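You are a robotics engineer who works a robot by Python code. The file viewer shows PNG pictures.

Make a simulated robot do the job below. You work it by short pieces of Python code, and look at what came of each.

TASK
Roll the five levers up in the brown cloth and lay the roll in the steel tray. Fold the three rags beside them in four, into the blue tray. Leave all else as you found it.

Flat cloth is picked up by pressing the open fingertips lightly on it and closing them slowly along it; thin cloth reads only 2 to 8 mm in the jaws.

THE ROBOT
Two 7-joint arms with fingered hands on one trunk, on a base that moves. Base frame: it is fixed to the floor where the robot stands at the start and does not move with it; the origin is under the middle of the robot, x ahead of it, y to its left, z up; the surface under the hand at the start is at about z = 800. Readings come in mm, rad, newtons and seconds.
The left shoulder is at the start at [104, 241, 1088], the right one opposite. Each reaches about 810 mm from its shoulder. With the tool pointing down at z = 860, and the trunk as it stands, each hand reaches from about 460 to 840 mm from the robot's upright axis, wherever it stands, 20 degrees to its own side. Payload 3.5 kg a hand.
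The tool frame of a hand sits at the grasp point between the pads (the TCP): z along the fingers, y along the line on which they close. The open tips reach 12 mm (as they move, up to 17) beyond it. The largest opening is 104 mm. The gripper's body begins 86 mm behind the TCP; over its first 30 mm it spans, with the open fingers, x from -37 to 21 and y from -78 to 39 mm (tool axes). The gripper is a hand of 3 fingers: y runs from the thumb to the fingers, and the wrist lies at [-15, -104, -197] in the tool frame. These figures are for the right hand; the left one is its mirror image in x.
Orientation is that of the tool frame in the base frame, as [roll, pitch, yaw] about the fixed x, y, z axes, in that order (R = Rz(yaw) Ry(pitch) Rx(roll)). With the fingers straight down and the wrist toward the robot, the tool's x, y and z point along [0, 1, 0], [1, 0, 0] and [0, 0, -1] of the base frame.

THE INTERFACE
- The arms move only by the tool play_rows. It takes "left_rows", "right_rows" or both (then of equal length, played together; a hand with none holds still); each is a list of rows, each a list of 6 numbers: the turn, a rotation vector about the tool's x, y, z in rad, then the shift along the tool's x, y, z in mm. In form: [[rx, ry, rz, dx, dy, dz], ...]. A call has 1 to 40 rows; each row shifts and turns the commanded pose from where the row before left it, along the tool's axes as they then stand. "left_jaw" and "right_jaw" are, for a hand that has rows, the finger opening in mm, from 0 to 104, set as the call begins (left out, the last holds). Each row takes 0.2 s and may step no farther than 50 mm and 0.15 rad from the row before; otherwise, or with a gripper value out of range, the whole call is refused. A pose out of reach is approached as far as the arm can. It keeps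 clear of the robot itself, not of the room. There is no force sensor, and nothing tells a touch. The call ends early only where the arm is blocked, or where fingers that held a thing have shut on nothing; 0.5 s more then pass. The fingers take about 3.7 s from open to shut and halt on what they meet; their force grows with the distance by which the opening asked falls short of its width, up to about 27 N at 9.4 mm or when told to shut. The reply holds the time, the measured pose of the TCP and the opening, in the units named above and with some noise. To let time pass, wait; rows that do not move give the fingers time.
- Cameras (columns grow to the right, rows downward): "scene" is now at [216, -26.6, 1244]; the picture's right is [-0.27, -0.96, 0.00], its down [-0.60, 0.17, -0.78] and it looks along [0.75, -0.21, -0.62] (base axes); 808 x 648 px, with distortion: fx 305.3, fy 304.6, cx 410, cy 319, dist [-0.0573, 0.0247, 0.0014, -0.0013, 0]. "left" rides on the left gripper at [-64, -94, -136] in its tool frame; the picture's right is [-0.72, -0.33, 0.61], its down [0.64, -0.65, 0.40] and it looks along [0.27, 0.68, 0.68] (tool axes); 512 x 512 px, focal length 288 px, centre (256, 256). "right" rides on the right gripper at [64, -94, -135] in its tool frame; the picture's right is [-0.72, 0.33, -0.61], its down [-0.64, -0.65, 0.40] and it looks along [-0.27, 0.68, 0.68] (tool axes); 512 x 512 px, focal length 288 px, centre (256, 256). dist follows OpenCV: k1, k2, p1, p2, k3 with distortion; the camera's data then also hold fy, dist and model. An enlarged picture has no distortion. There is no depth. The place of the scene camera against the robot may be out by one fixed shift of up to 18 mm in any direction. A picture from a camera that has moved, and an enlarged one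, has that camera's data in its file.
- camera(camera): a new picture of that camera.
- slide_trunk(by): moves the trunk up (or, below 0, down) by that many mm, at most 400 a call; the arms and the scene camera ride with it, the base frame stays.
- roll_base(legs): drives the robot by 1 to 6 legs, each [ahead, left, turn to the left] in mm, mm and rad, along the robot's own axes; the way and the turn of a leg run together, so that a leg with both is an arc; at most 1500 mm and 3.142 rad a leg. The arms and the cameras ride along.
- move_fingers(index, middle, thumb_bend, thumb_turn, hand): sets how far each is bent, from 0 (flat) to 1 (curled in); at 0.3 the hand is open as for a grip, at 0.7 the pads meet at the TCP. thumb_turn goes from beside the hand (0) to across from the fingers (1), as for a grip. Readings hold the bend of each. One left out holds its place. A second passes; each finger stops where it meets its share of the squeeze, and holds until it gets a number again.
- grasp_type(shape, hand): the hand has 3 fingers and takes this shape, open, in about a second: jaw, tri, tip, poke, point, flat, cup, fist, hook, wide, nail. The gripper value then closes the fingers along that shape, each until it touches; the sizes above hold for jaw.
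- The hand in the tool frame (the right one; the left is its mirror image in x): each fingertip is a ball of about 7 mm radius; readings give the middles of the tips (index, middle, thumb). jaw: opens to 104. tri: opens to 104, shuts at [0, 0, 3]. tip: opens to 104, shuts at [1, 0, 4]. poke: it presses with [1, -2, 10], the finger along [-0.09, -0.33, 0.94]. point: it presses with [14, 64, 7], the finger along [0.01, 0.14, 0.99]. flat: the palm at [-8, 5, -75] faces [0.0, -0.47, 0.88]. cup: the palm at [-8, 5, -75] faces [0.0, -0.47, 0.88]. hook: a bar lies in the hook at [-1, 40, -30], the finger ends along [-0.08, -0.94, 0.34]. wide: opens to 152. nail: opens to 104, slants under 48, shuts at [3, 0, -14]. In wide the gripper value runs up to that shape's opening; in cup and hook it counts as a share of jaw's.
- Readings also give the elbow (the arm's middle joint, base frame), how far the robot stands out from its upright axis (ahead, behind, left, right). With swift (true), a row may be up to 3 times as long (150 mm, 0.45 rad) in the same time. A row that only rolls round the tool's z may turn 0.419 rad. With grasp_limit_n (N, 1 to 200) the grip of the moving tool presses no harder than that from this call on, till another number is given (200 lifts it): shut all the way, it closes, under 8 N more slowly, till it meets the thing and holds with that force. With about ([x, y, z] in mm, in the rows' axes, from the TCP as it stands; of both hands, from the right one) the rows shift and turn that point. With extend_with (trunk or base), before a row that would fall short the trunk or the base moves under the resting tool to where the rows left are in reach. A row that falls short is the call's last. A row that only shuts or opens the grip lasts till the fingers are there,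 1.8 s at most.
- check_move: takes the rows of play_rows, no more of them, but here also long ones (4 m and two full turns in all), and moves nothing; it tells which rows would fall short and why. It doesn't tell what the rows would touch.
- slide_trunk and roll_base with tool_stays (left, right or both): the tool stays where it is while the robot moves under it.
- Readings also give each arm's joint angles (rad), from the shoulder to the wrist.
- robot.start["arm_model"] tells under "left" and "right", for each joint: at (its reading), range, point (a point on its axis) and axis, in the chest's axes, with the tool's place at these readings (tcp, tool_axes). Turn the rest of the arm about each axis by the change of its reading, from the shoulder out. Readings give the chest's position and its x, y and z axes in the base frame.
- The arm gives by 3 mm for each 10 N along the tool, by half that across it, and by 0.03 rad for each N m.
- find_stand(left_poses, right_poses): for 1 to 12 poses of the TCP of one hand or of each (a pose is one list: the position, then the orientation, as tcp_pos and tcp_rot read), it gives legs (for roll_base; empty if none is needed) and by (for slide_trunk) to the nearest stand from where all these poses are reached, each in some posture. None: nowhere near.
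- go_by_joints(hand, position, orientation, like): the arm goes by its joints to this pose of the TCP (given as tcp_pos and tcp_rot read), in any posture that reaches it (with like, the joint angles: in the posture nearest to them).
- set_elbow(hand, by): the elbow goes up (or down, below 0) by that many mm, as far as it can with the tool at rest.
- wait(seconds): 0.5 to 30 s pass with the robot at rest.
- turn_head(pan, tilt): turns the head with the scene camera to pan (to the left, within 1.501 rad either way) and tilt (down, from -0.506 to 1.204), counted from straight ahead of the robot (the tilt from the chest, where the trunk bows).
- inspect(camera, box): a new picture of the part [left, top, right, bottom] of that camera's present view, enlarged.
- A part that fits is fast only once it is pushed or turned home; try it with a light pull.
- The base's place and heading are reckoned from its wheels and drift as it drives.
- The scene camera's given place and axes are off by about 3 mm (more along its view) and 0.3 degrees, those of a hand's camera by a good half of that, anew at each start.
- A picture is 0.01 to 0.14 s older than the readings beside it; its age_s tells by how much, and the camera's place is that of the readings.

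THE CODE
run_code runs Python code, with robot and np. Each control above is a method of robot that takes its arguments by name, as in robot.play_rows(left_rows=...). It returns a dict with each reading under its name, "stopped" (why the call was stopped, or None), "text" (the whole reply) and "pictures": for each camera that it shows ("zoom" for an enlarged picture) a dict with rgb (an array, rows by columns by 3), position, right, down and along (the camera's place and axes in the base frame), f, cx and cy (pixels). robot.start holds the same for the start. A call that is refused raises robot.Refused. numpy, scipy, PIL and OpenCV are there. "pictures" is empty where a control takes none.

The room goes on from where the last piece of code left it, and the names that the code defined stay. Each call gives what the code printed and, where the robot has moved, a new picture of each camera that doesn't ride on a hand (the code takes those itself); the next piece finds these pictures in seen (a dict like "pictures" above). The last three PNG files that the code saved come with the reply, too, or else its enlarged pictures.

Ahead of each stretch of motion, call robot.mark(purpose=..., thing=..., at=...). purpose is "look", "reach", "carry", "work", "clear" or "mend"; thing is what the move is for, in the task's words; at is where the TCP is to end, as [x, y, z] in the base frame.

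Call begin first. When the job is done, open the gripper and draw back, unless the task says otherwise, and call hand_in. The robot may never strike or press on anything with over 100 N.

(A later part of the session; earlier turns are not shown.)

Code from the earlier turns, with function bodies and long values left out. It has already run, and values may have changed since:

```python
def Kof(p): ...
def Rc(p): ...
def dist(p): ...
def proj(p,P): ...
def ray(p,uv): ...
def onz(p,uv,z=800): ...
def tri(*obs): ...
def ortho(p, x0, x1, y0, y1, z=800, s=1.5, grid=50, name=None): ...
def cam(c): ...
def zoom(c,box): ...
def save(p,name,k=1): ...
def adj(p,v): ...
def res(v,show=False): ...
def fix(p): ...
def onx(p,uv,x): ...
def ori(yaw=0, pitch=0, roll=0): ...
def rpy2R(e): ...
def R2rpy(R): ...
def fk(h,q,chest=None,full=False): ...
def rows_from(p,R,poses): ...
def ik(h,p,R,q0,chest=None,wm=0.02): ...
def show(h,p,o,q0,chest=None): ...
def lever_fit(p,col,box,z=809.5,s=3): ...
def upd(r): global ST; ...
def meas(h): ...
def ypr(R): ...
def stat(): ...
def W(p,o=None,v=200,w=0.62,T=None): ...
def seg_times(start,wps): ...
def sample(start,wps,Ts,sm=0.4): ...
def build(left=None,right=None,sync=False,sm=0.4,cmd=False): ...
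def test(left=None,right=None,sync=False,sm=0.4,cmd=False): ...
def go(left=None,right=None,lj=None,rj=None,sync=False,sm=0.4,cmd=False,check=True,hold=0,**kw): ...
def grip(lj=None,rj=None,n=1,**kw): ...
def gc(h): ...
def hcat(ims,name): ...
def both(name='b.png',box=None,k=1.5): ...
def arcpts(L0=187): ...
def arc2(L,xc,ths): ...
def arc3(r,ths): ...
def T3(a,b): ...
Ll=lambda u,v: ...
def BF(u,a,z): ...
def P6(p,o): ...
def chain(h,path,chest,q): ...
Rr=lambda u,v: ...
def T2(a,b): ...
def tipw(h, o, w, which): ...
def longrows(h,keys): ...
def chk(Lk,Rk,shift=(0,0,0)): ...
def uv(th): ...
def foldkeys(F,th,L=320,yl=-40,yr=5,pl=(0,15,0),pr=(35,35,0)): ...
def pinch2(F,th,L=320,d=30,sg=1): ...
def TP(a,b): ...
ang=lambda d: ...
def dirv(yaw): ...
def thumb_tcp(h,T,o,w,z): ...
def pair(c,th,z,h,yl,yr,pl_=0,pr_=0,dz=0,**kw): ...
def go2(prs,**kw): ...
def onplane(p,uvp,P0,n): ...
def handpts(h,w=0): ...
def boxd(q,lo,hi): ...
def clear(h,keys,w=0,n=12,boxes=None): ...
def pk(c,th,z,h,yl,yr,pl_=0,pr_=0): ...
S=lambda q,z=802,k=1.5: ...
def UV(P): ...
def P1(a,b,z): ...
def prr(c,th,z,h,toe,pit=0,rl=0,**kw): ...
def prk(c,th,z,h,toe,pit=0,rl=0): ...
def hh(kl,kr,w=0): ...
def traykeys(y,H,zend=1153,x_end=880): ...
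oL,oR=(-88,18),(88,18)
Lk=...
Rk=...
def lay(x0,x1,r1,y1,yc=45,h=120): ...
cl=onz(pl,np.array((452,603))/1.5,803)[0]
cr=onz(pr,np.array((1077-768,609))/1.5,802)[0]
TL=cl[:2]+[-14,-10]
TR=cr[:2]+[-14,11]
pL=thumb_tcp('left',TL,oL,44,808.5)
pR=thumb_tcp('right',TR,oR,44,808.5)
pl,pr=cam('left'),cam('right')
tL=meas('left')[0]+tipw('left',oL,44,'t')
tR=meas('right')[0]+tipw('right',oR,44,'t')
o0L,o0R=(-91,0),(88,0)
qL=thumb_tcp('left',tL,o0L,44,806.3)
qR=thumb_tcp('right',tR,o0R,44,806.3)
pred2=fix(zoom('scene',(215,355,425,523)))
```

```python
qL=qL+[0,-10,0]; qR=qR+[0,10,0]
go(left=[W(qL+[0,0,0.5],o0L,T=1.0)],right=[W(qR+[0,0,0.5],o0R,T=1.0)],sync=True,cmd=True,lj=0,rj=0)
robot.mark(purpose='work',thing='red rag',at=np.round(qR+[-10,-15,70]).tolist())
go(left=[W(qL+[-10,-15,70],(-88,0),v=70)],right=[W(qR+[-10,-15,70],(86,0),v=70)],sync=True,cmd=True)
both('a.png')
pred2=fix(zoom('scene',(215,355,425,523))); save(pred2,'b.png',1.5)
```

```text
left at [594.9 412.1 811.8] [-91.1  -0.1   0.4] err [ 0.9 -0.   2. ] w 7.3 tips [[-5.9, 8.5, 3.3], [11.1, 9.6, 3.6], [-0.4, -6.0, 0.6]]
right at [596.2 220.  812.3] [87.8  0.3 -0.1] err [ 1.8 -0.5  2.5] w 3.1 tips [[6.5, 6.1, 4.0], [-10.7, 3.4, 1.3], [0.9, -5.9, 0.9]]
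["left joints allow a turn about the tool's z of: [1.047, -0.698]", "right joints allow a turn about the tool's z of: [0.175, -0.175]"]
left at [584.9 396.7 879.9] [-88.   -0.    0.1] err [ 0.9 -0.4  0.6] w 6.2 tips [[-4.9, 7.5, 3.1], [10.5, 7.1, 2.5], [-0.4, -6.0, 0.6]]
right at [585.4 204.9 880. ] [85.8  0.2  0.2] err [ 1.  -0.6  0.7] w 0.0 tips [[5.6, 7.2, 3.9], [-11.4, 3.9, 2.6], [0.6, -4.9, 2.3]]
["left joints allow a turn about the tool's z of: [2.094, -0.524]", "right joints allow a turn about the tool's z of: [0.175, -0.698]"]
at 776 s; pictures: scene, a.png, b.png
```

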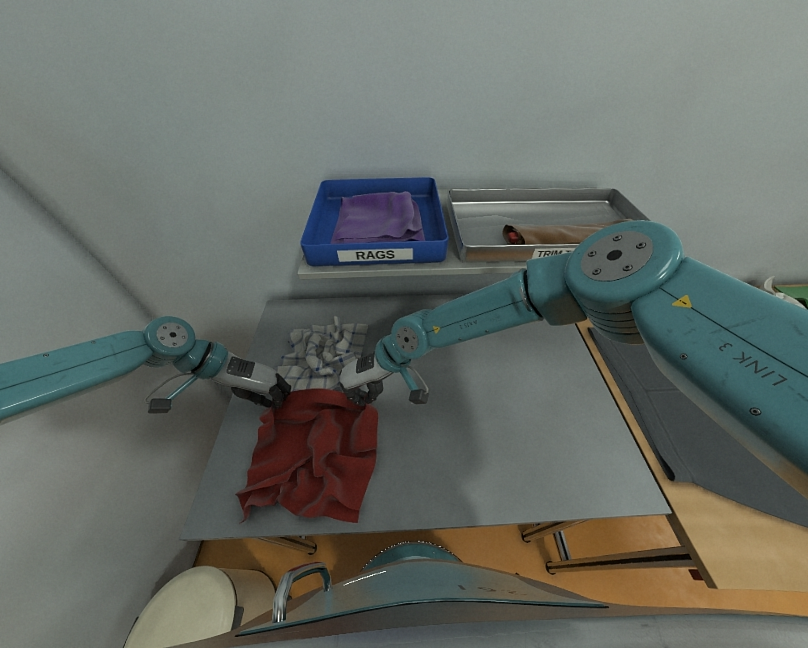

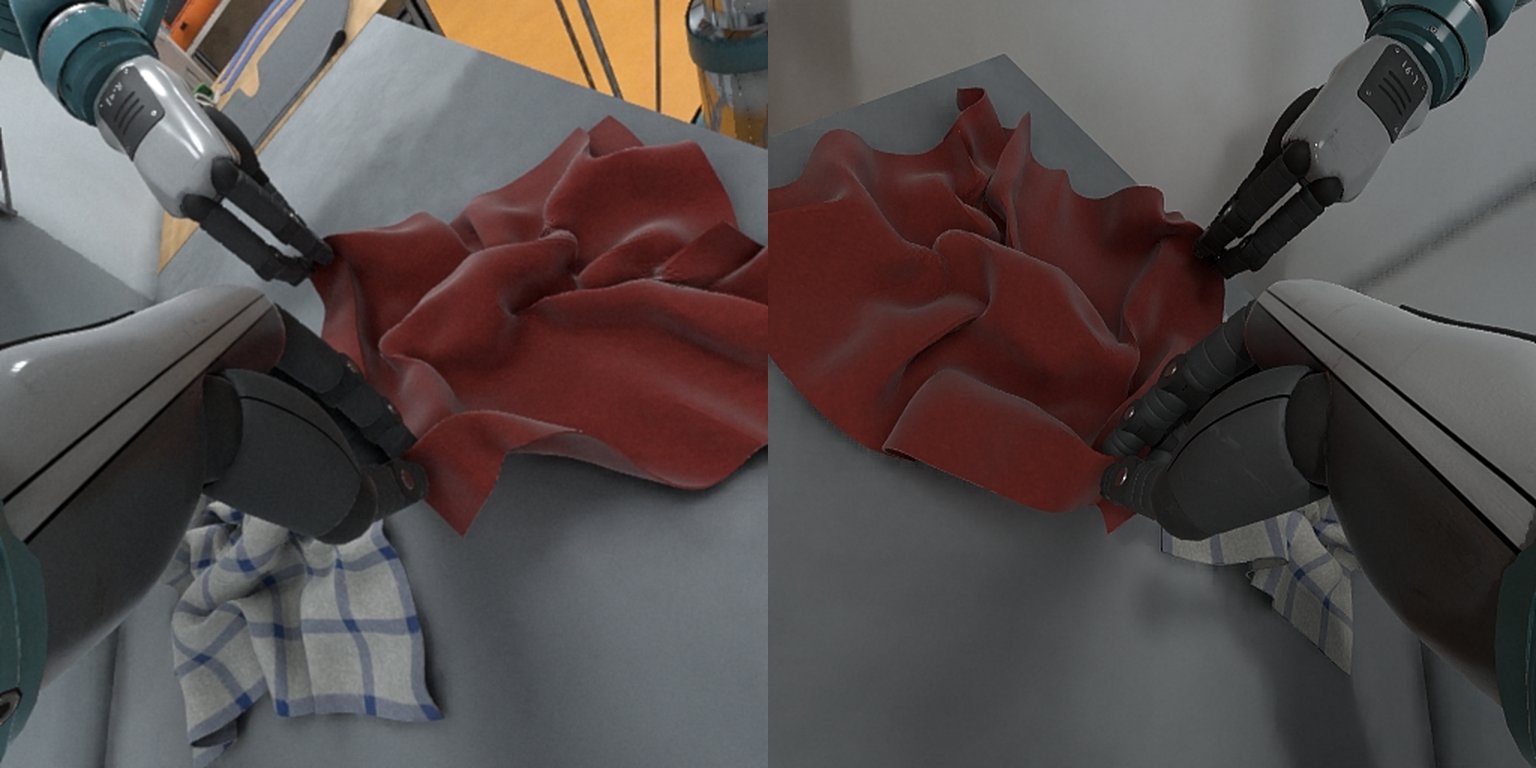

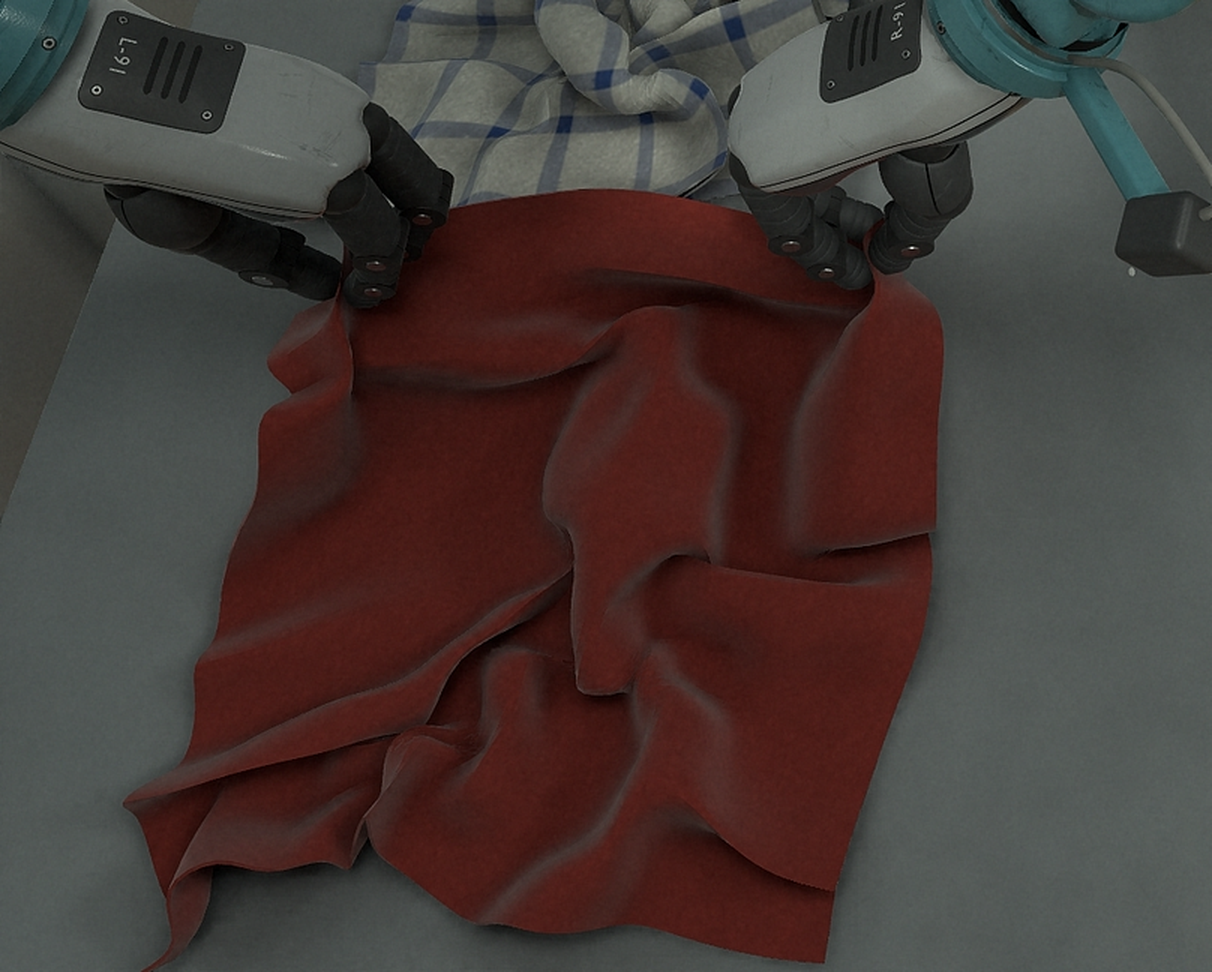

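```python
def opp(x,yc,z,h,y=86,r=0,pt=0,**kw):
    return W((x,yc+h,z),(-y,pt,r),**kw),W((x,yc-h,z),(y,pt,-r),**kw)
def oppk(x,yc,z,h,y=86,r=0,pt=0):
    return ((x,yc+h,z),(-y,pt,r)),((x,yc-h,z),(y,pt,-r))
K=[oppk(530,270,1040,97),oppk(480,180,1135,99),oppk(435,50,1135,99),oppk(435,50,1115,99),oppk(485,50,1080,99,84),oppk(600,50,960,99,78,4),oppk(705,50,850,99,72,7),oppk(728,50,811,99,70,7)]
print(chk([k[0] for k in K],[k[1] for k in K])[:300])
print(clear('left',[k[0] for k in K]),clear('right',[k[1] for k in K]))
robot.mark(purpose='carry',thing='red rag',at=[435,149,1135])
go2([opp(530,270,1040,97,v=130),opp(480,180,1135,99,v=130),opp(435,50,1135,99,v=120)],cmd=True)
both('a.png')
p=fix(cam('scene')); save(p,'b.png',1.5)
```

```text
every row is in reach
left fingertips at the last pose, as now bent (base frame): [[726.0, 140.0, 807.0], [740.0, 145.0, 809.0], [724.0, 154.0, 810.0]]
right fingertips at the last pose, as now bent (base frame): [[725.0, -42.0, 807.0], [741.0, -49.0, 811.0], [727.0, -54.0, 810.0]]
(-2, 11, array([667., 149., 890.])) (-2, 11, array([667., -49., 890.]))
left at [ 435.2  148.6 1135. ] [-86.    0.2   0. ] err [ 0.2 -0.4  0. ] w 6.2 tips [[-4.9, 7.5, 3.1], [10.5, 7.1, 2.5], [-0.4, -6.0, 0.6]]
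right at [ 435.5  -49.3 1135.4] [85.8 -0.2  0. ] err [ 0.5 -0.3  0.4] w 0.0 tips [[6.8, 6.7, 4.0], [-11.4, 3.9, 2.6], [1.0, -5.2, 1.8]]
["left joints allow a turn about the tool's z of: [3.491, -0.175]", "right joints allow a turn about the tool's z of: [0.0, -3.665]"]
at 782 s; pictures: scene, a.png, b.png
```

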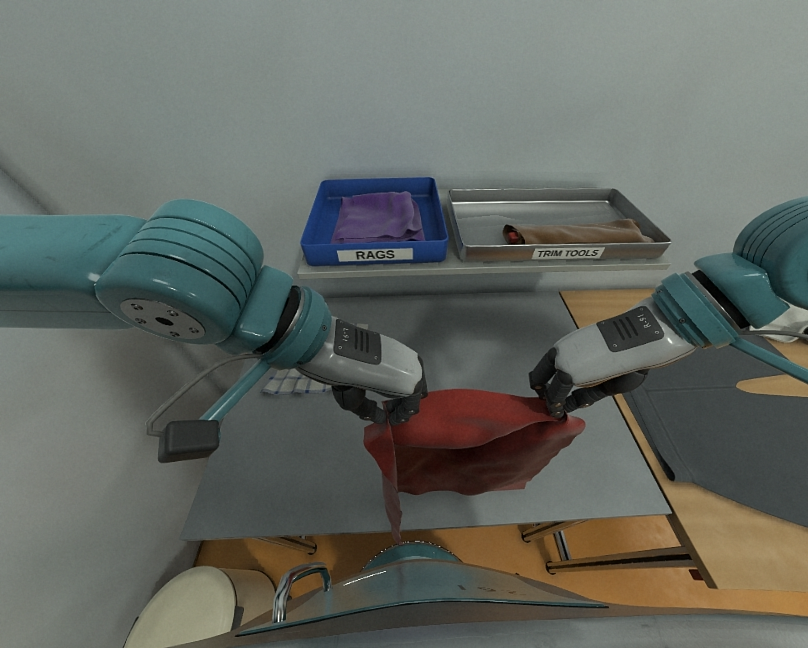

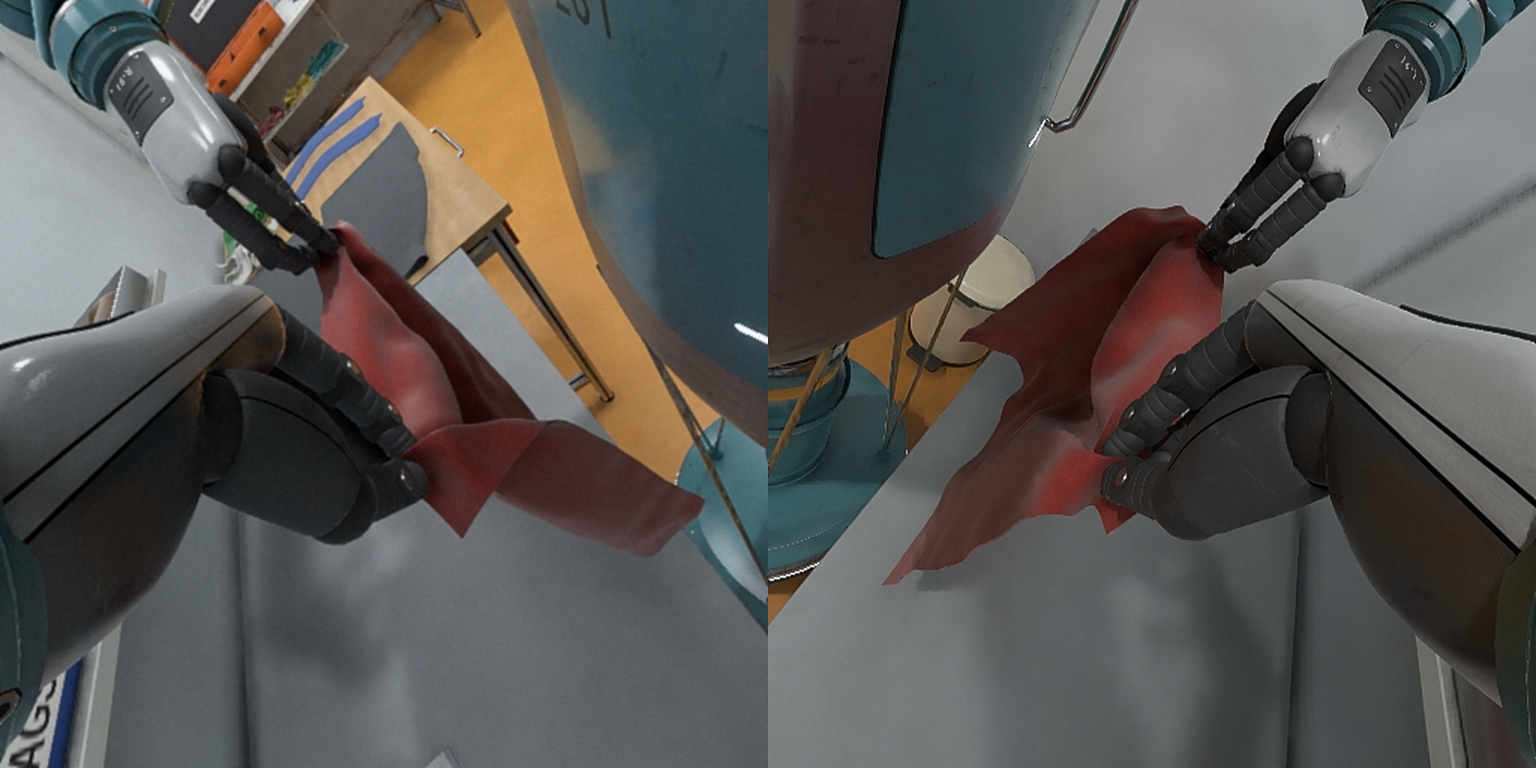

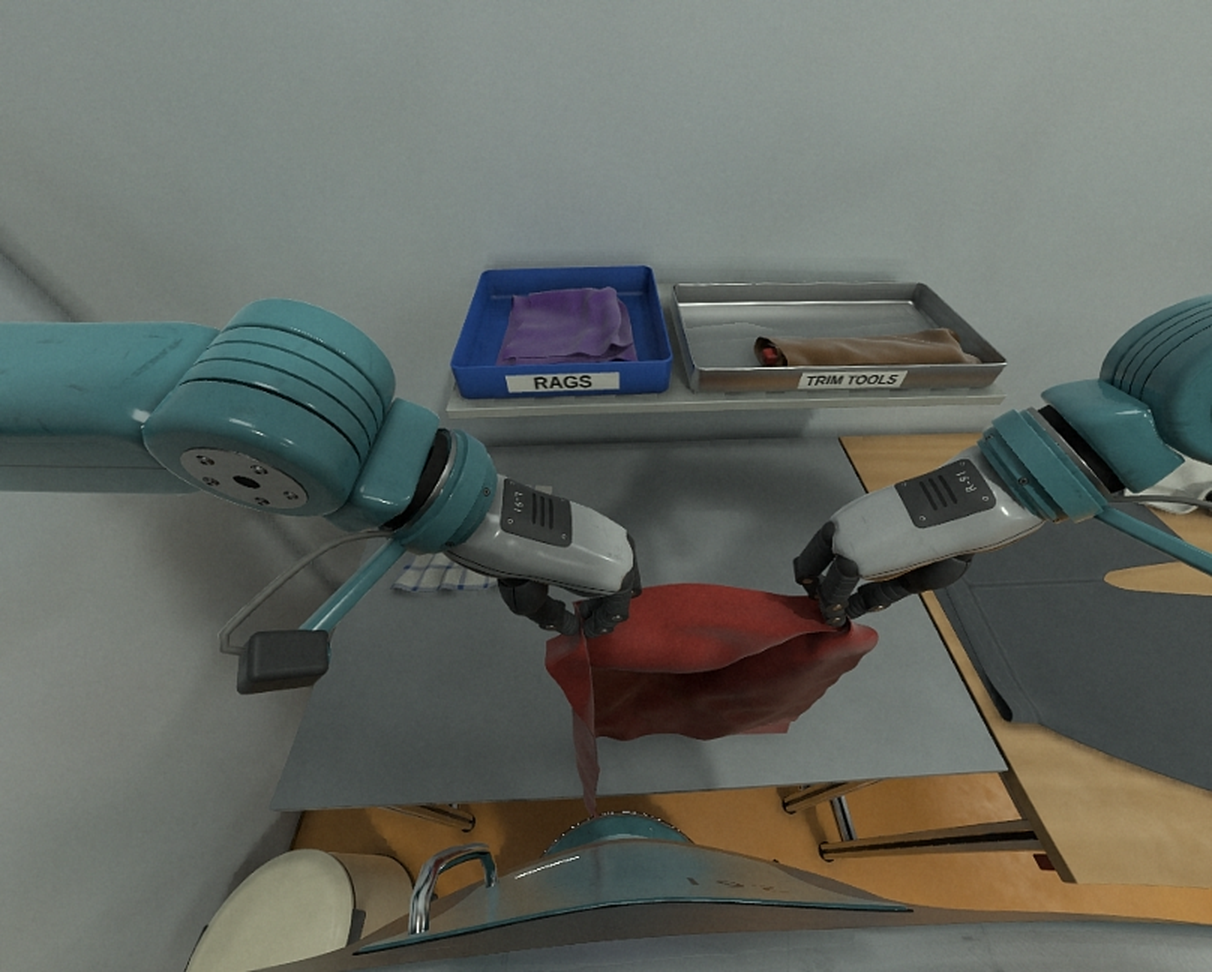

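```python
pl,pr=cam('left'),cam('right')
pz=fix(zoom('scene',(340,370,600,578))); save(pz,'a.png',1.5)
print('NL',tri((p,np.array((592,812))/1.5),(pr,np.array((962-768,340))/1.5)),tri((pl,np.array((702,497))/1.5),(pr,np.array((962-768,340))/1.5)))
print('NR',tri((p,np.array((788,732))/1.5),(pr,np.array((884-768,584))/1.5)))
print('hinge',tri((p,np.array((600,738))/1.5),(pr,np.array((1005-768,405))/1.5)))
a=zoom('right',(60,110,330,410)); save(a,'b.png',1.8)
```

```text
NL (array([339.8, 151.8, 839.3]), array([5.8, 5.8])) (array([337.4, 142.4, 850.8]), array([2.3, 2.3]))
NR (array([410.6, -83. , 845.2]), array([0.8, 0.8]))
hinge (array([422. , 141.8, 793.3]), array([5.8, 5.8]))
at 783 s; pictures: a.png, b.png
```

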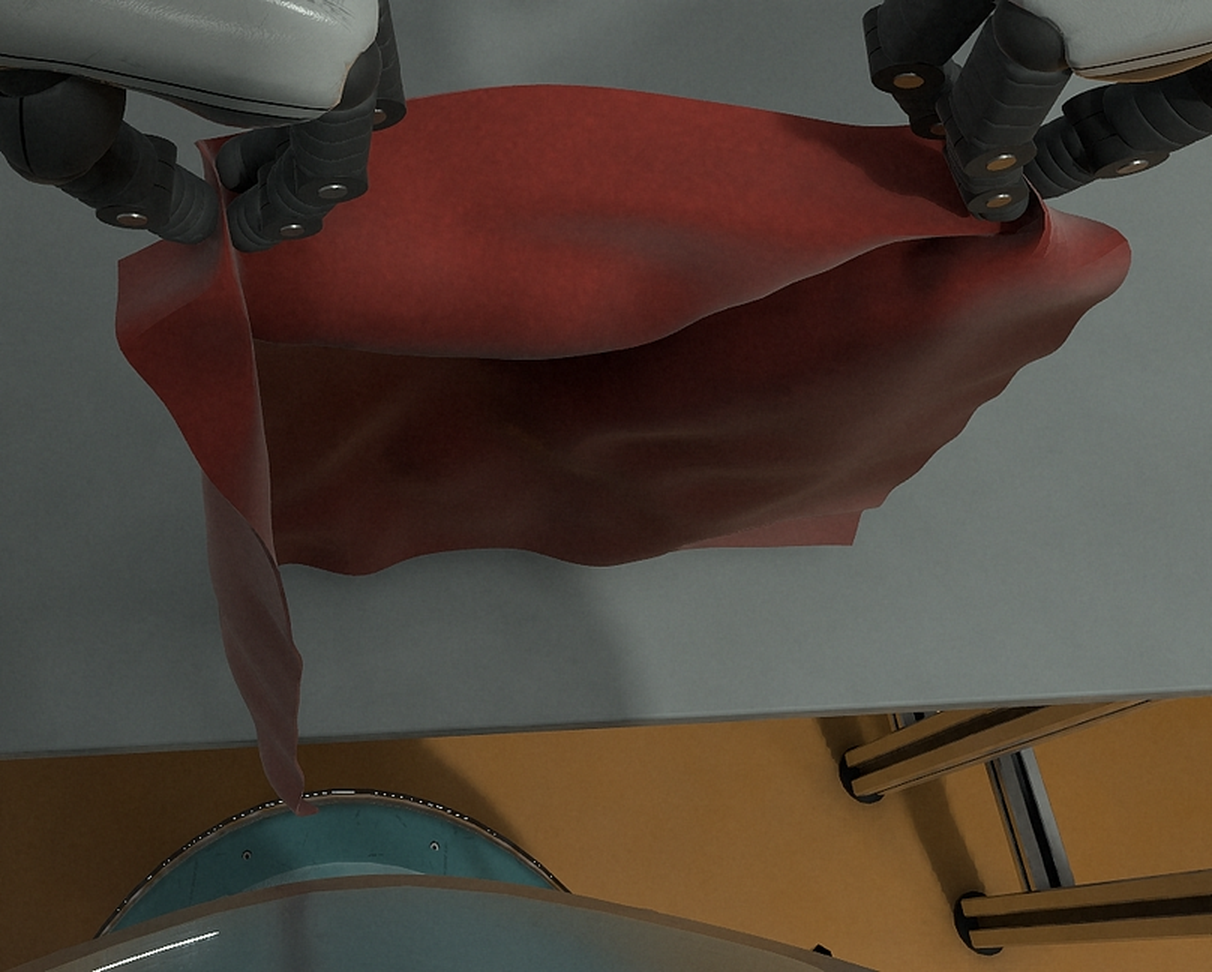

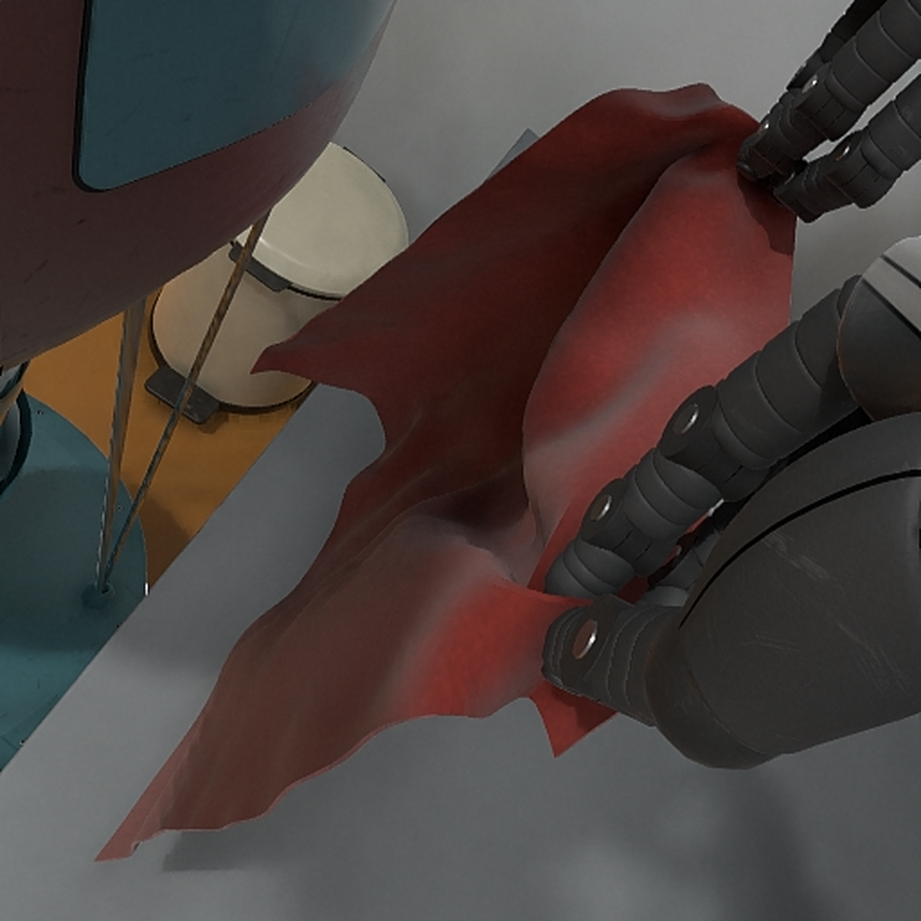

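```python
robot.mark(purpose='work',thing='red rag',at=[445,140,1100])
go(left=[W((447,142,1100),(-124,0,8),v=60,w=0.45)],right=[W((447,-58,1100),(88,0,-8),v=60)],sync=True,cmd=True)
both('a.png')
pz=fix(zoom('scene',(320,370,600,594))); save(pz,'b.png',1.5)
```

```text
left at [ 447.3  141.6 1100. ] [-124.    -0.1    8.1] err [ 0.3 -0.4  0. ] w 6.2 tips [[-5.4, 9.2, 2.9], [10.5, 7.1, 2.5], [-0.4, -6.0, 0.6]]
right at [ 449.5  -58.8 1099.9] [88.  -0.  -7.6] err [ 2.5 -0.8 -0.1] w 0.0 tips [[7.2, 6.0, 4.3], [-11.4, 3.9, 2.6], [1.0, -5.2, 1.8]]
["left joints allow a turn about the tool's z of: [2.967, -0.698]", "right joints allow a turn about the tool's z of: [0.0, -3.316]"]
at 786 s; pictures: scene, a.png, b.png
```

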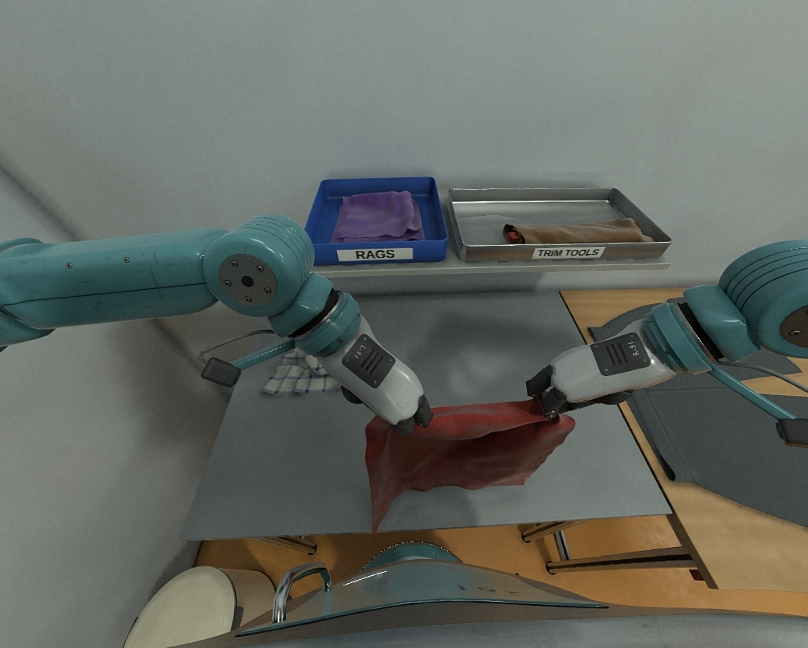

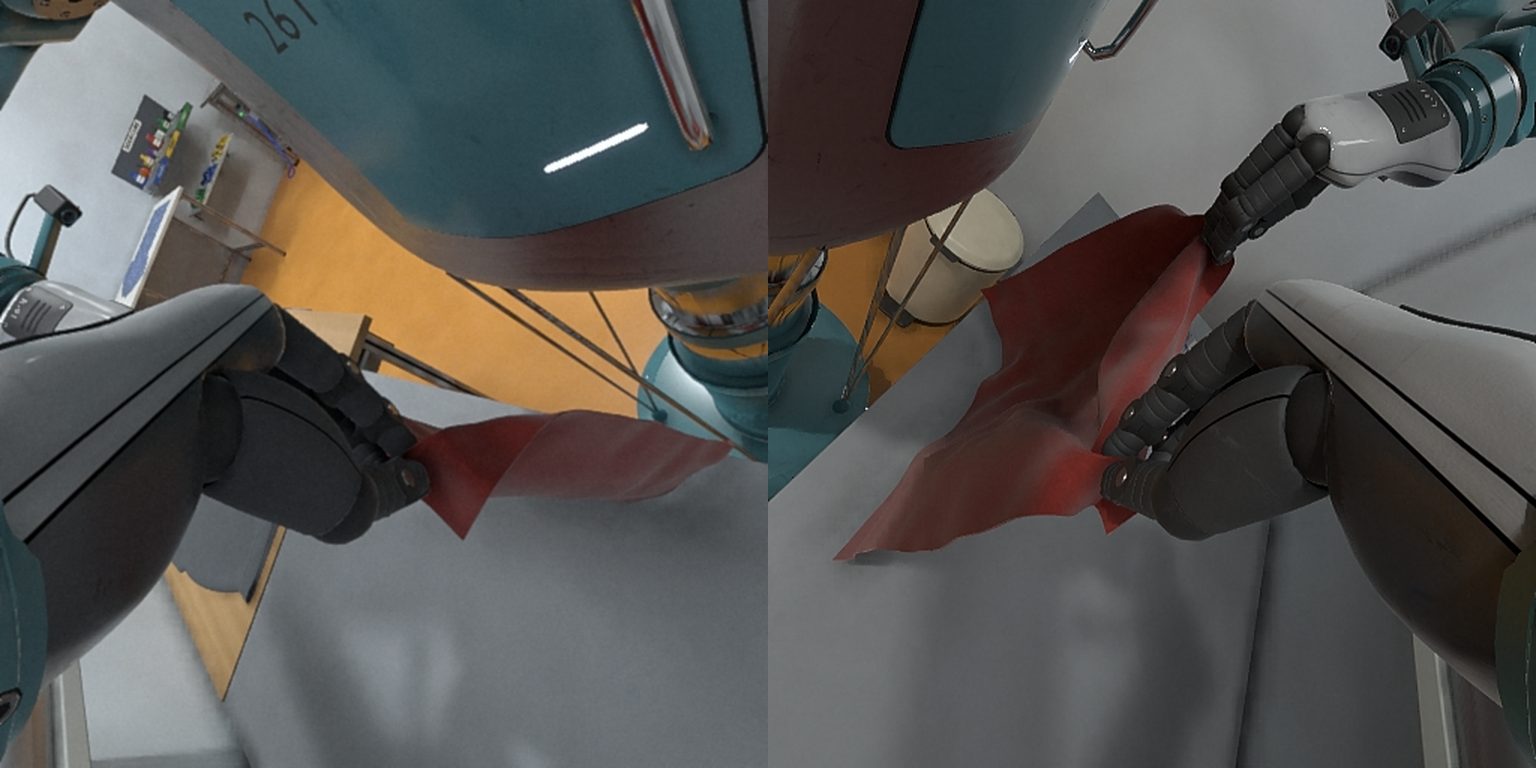

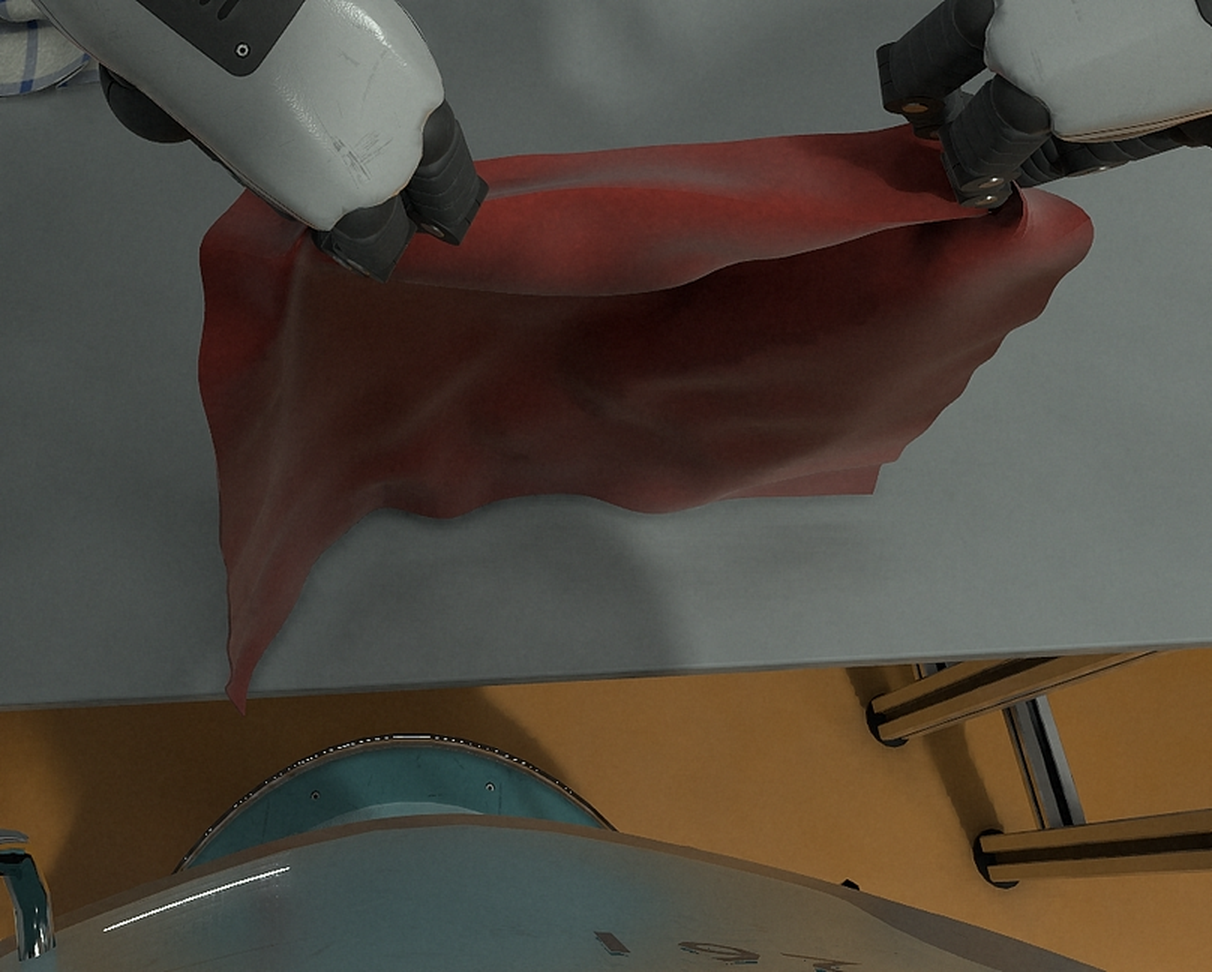

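```python
h=100
Lk=[((495,32+h,1062),(-122,0,14)),((560,26+h,988),(-105,0,20)),((630,24+h,908),(-85,0,20)),((690,24+h,848),(-72,0,15)),((730,24+h,826),(-66,0,10))]
Rk=[((495,32-h,1062),(86,0,-12)),((560,26-h,988),(80,0,-18)),((630,24-h,908),(74,0,-18)),((690,24-h,848),(70,0,-14)),((730,24-h,826),(66,0,-10))]
print(chk(Lk+[((730,124,811),(-66,0,8))],Rk+[((730,-76,811),(66,0,-8))])[:300]); print(clear('left',Lk),clear('right',Rk))
robot.mark(purpose='work',thing='red rag',at=[730,124,826])
go(left=[W(a,b,v=110) for a,b in Lk],right=[W(a,b,v=110) for a,b in Rk],sync=True,cmd=True)
both('a.png')
ps=fix(zoom('scene',(320,310,600,534))); save(ps,'b.png',1.5)
```

```text
every row is in reach
left fingertips at the last pose, as now bent (base frame): [[729.0, 114.0, 807.0], [742.0, 121.0, 809.0], [726.0, 129.0, 809.0]]
right fingertips at the last pose, as now bent (base frame): [[727.0, -67.0, 808.0], [742.0, -77.0, 812.0], [727.0, -81.0, 811.0]]
(33, 11, array([712., 124., 836.])) (33, 11, array([712., -76., 836.]))
left at [729.9 123.5 826.3] [-65.9  -0.1   9.8] err [-0.1 -0.5  0.3] w 6.2 tips [[-4.6, 8.1, 3.8], [10.4, 9.2, 3.1], [-0.4, -6.0, 0.6]]
right at [730.8 -76.  825.7] [66.   0.1 -9.9] err [ 0.8  0.  -0.3] w 0.0 tips [[7.2, 6.0, 4.3], [-12.6, 3.6, 2.9], [1.0, -5.2, 1.8]]
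["left joints allow a turn about the tool's z of: [0.0, 0.0]", "right joints allow a turn about the tool's z of: [0.175, -0.349]"]
at 790 s; pictures: scene, a.png, b.png
```

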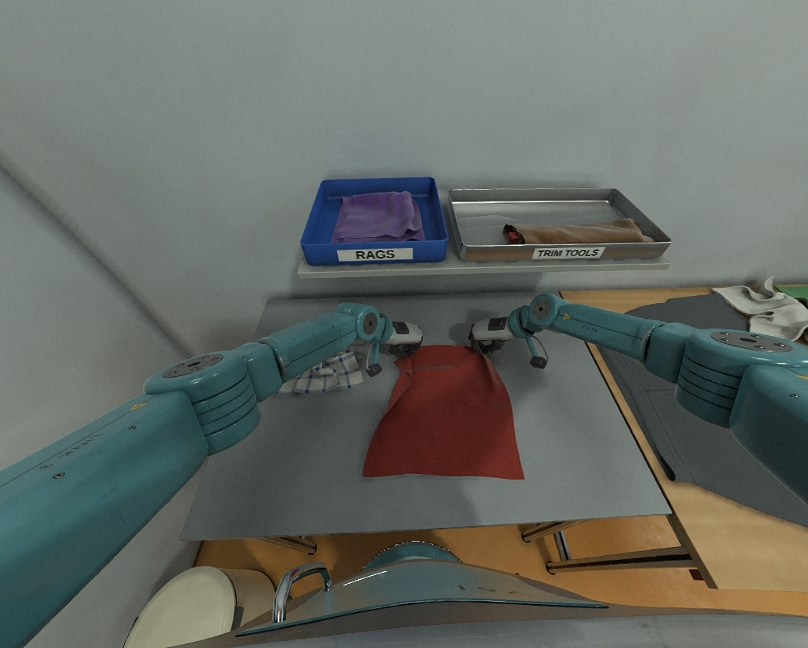

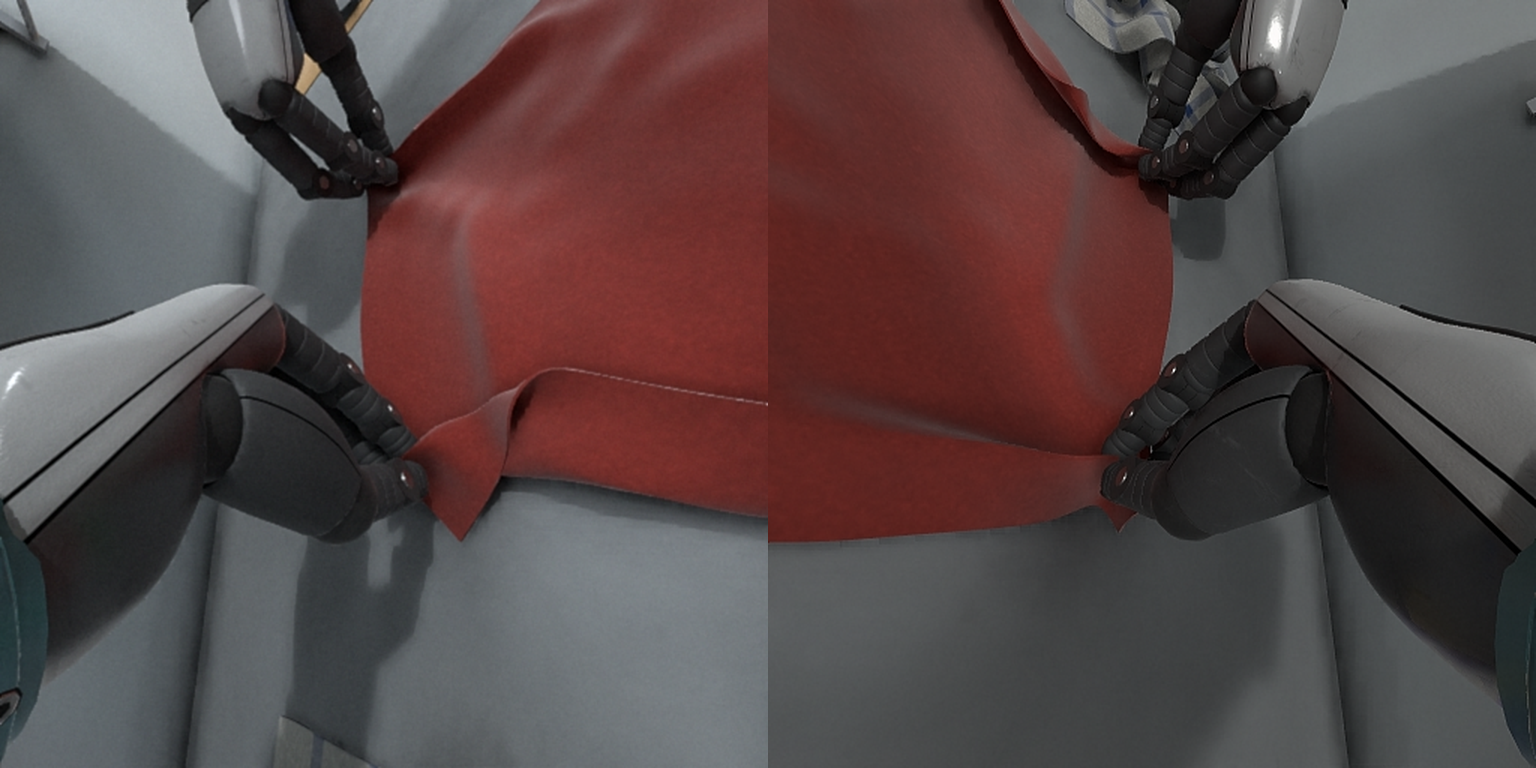

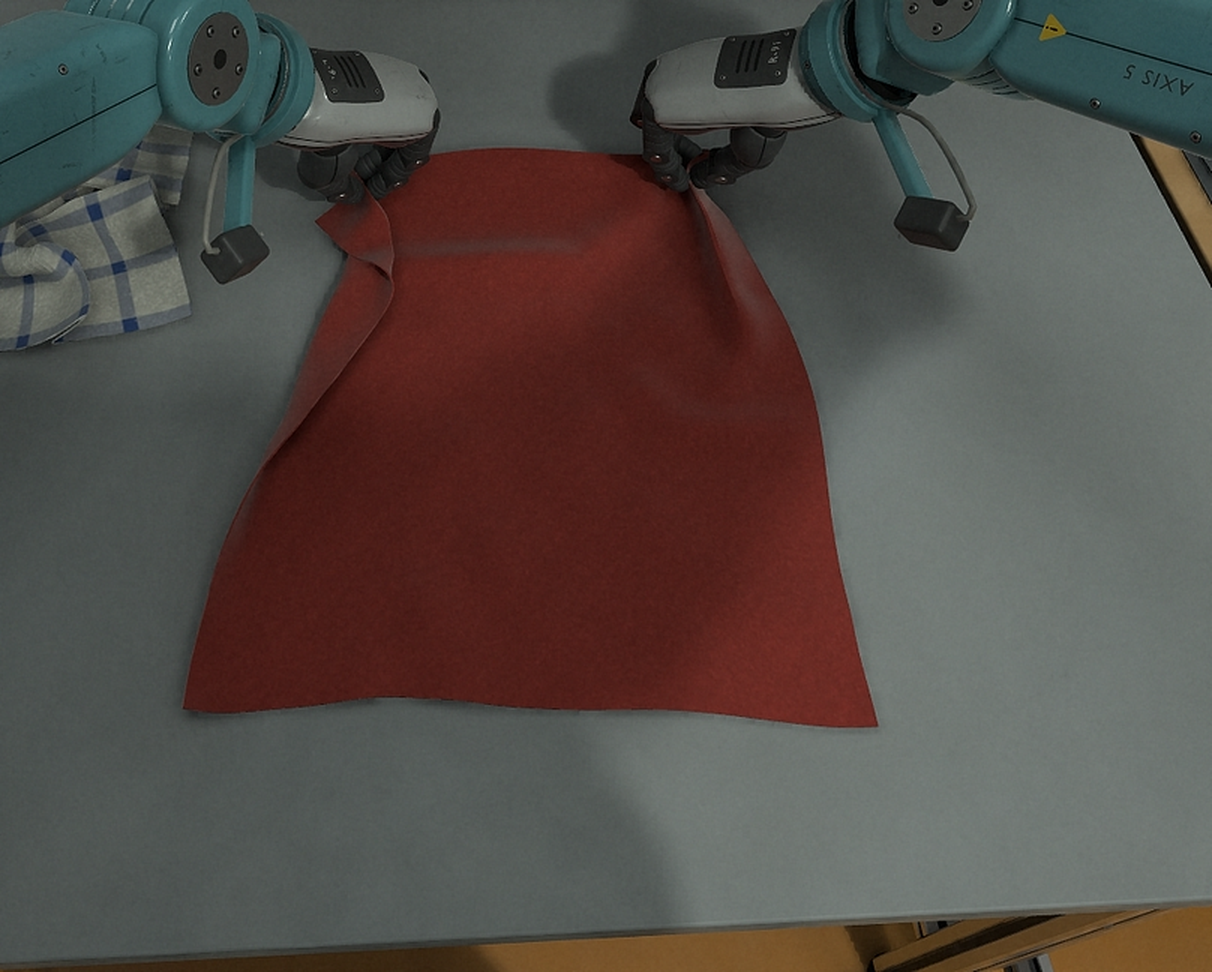

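```python
oL2,oR2=(-68,14,6),(68,14,-6)
tL=meas('left')[0]+tipw('left',(-66,0,10),0,'t'); tR=meas('right')[0]+tipw('right',(66,0,-10),0,'t'); print(tL,tR)
a0=thumb_tcp('left',tL,oL2,-2,808.3); b0=thumb_tcp('right',tR,oR2,-2,808.3)
a1=thumb_tcp('left',tL+[0,40,0],oL2,46,808.5); b1=thumb_tcp('right',tR+[0,-40,0],oR2,46,808.5)
print(a0,a1,b0,b1)
print(chk([(a0,oL2),(a1,oL2)],[(b0,oR2),(b1,oR2)])[:200])
go(left=[W(a0,oL2,v=30,w=0.4)],right=[W(b0,oR2,v=30,w=0.4)],sync=True,cmd=True)
go(left=[W(a1,oL2,T=1.8)],right=[W(b1,oR2,T=1.8)],sync=True,cmd=True,lj=46,rj=46)
both('a.png')
ps=fix(zoom('scene',(320,310,600,534))); save(ps,'b.png',1.5)
```

```text
[727.3 130.6 823.3] [728.2 -83.1 822.7]
[729.3 124.8 812.9] [738.  143.2 818.9] [730.2 -77.3 812.9] [738.9 -95.7 818.9]
right hand would fall short: row 2 (row 2: the arm is stretched; short by 6.0 mm and 0.0 rad; the last pose is in reach with the trunk moved by -100.0 mm; with extend_with the robot looks for a place 
left at [729.4 124.6 813.3] [-67.9  14.2   6.2] err [ 0.1 -0.2  0.4] w 6.2 tips [[-4.6, 8.1, 3.8], [10.0, 8.5, 2.3], [-0.4, -6.0, 0.6]]
right at [730.9 -77.9 814.4] [68.  14.1 -6. ] err [ 0.7 -0.6  1.5] w 0.0 tips [[7.1, 5.8, 5.3], [-12.6, 3.6, 2.9], [1.0, -5.2, 1.8]]
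["left joints allow a turn about the tool's z of: [0.0, 0.0]", "right joints allow a turn about the tool's z of: [2.967, 0.0]"]
Traceback (most recent call last):
  File "code235", line 8, in <module>
    go(left=[W(a1,oL2,T=1.8)],right=[W(b1,oR2,T=1.8)],sync=True,cmd=True,lj=46,rj=46)
    ~~^^^^^^^^^^^^^^^^^^^^^^^^^^^^^^^^^^^^^^^^^^^^^^^^^^^^^^^^^^^^^^^^^^^^^^^^^^^^^^^
  File "code11", line 44, in go
    if 'every row is in reach' not in t: raise RuntimeError(t)
                                         ^^^^^^^^^^^^^^^^^^^^^
RuntimeError: right hand would fall short: row 8 (row 8: the arm is stretched; short by 4.0 mm and 0.0 rad; the last pose is in reach with the trunk moved by -100.0 mm; with extend_with the robot looks for a place from which the rows are in reach)
at 792 s; pictures: scene
```

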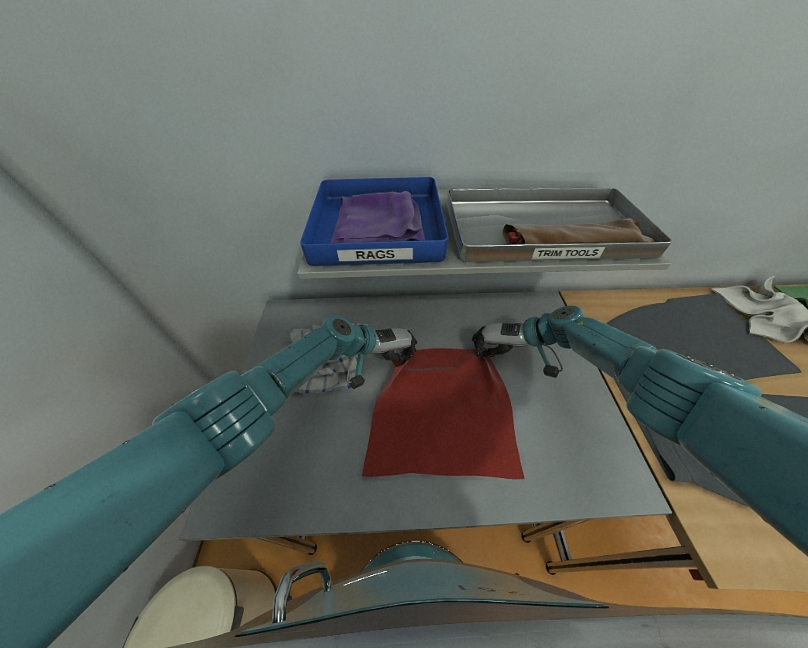

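```python
oL3,oR3=(-62,14,7),(61,14,-7)
a1=thumb_tcp('left',tL+[-1,40,0],oL3,46,808.3); b1=thumb_tcp('right',tR+[-1,-40,0],oR3,46,808.3)
go(left=[W(a0+[0,1,-1.5],oL2,T=0.3),W(a1,oL3,T=1.6)],right=[W(b0+[0,-1,-0.5],oR2,T=0.3),W(b1,oR3,T=1.6)],sync=True,cmd=True,lj=46,rj=46)
both('a.png')
ps=fix(zoom('scene',(320,310,600,534))); save(ps,'b.png',1.5)
```

```text
left at [739.8 142.5 820.9] [-62.1  14.1   6.7] err [ 0.  -2.   2.2] w 47.3 tips [[-5.9, 30.3, 4.5], [10.9, 30.0, 4.3], [0.1, -33.2, 3.3]]
right at [742.2 -96.4 821.2] [61.2 13.8 -7. ] err [1.1 0.8 2.5] w 47.3 tips [[5.9, 29.7, 4.2], [-11.8, 30.4, 4.3], [0.6, -31.6, 2.2]]
["left joints allow a turn about the tool's z of: [0.175, 0.0]", "right joints allow a turn about the tool's z of: [2.793, -0.175]"]
at 797 s; pictures: scene, a.png, b.png
```

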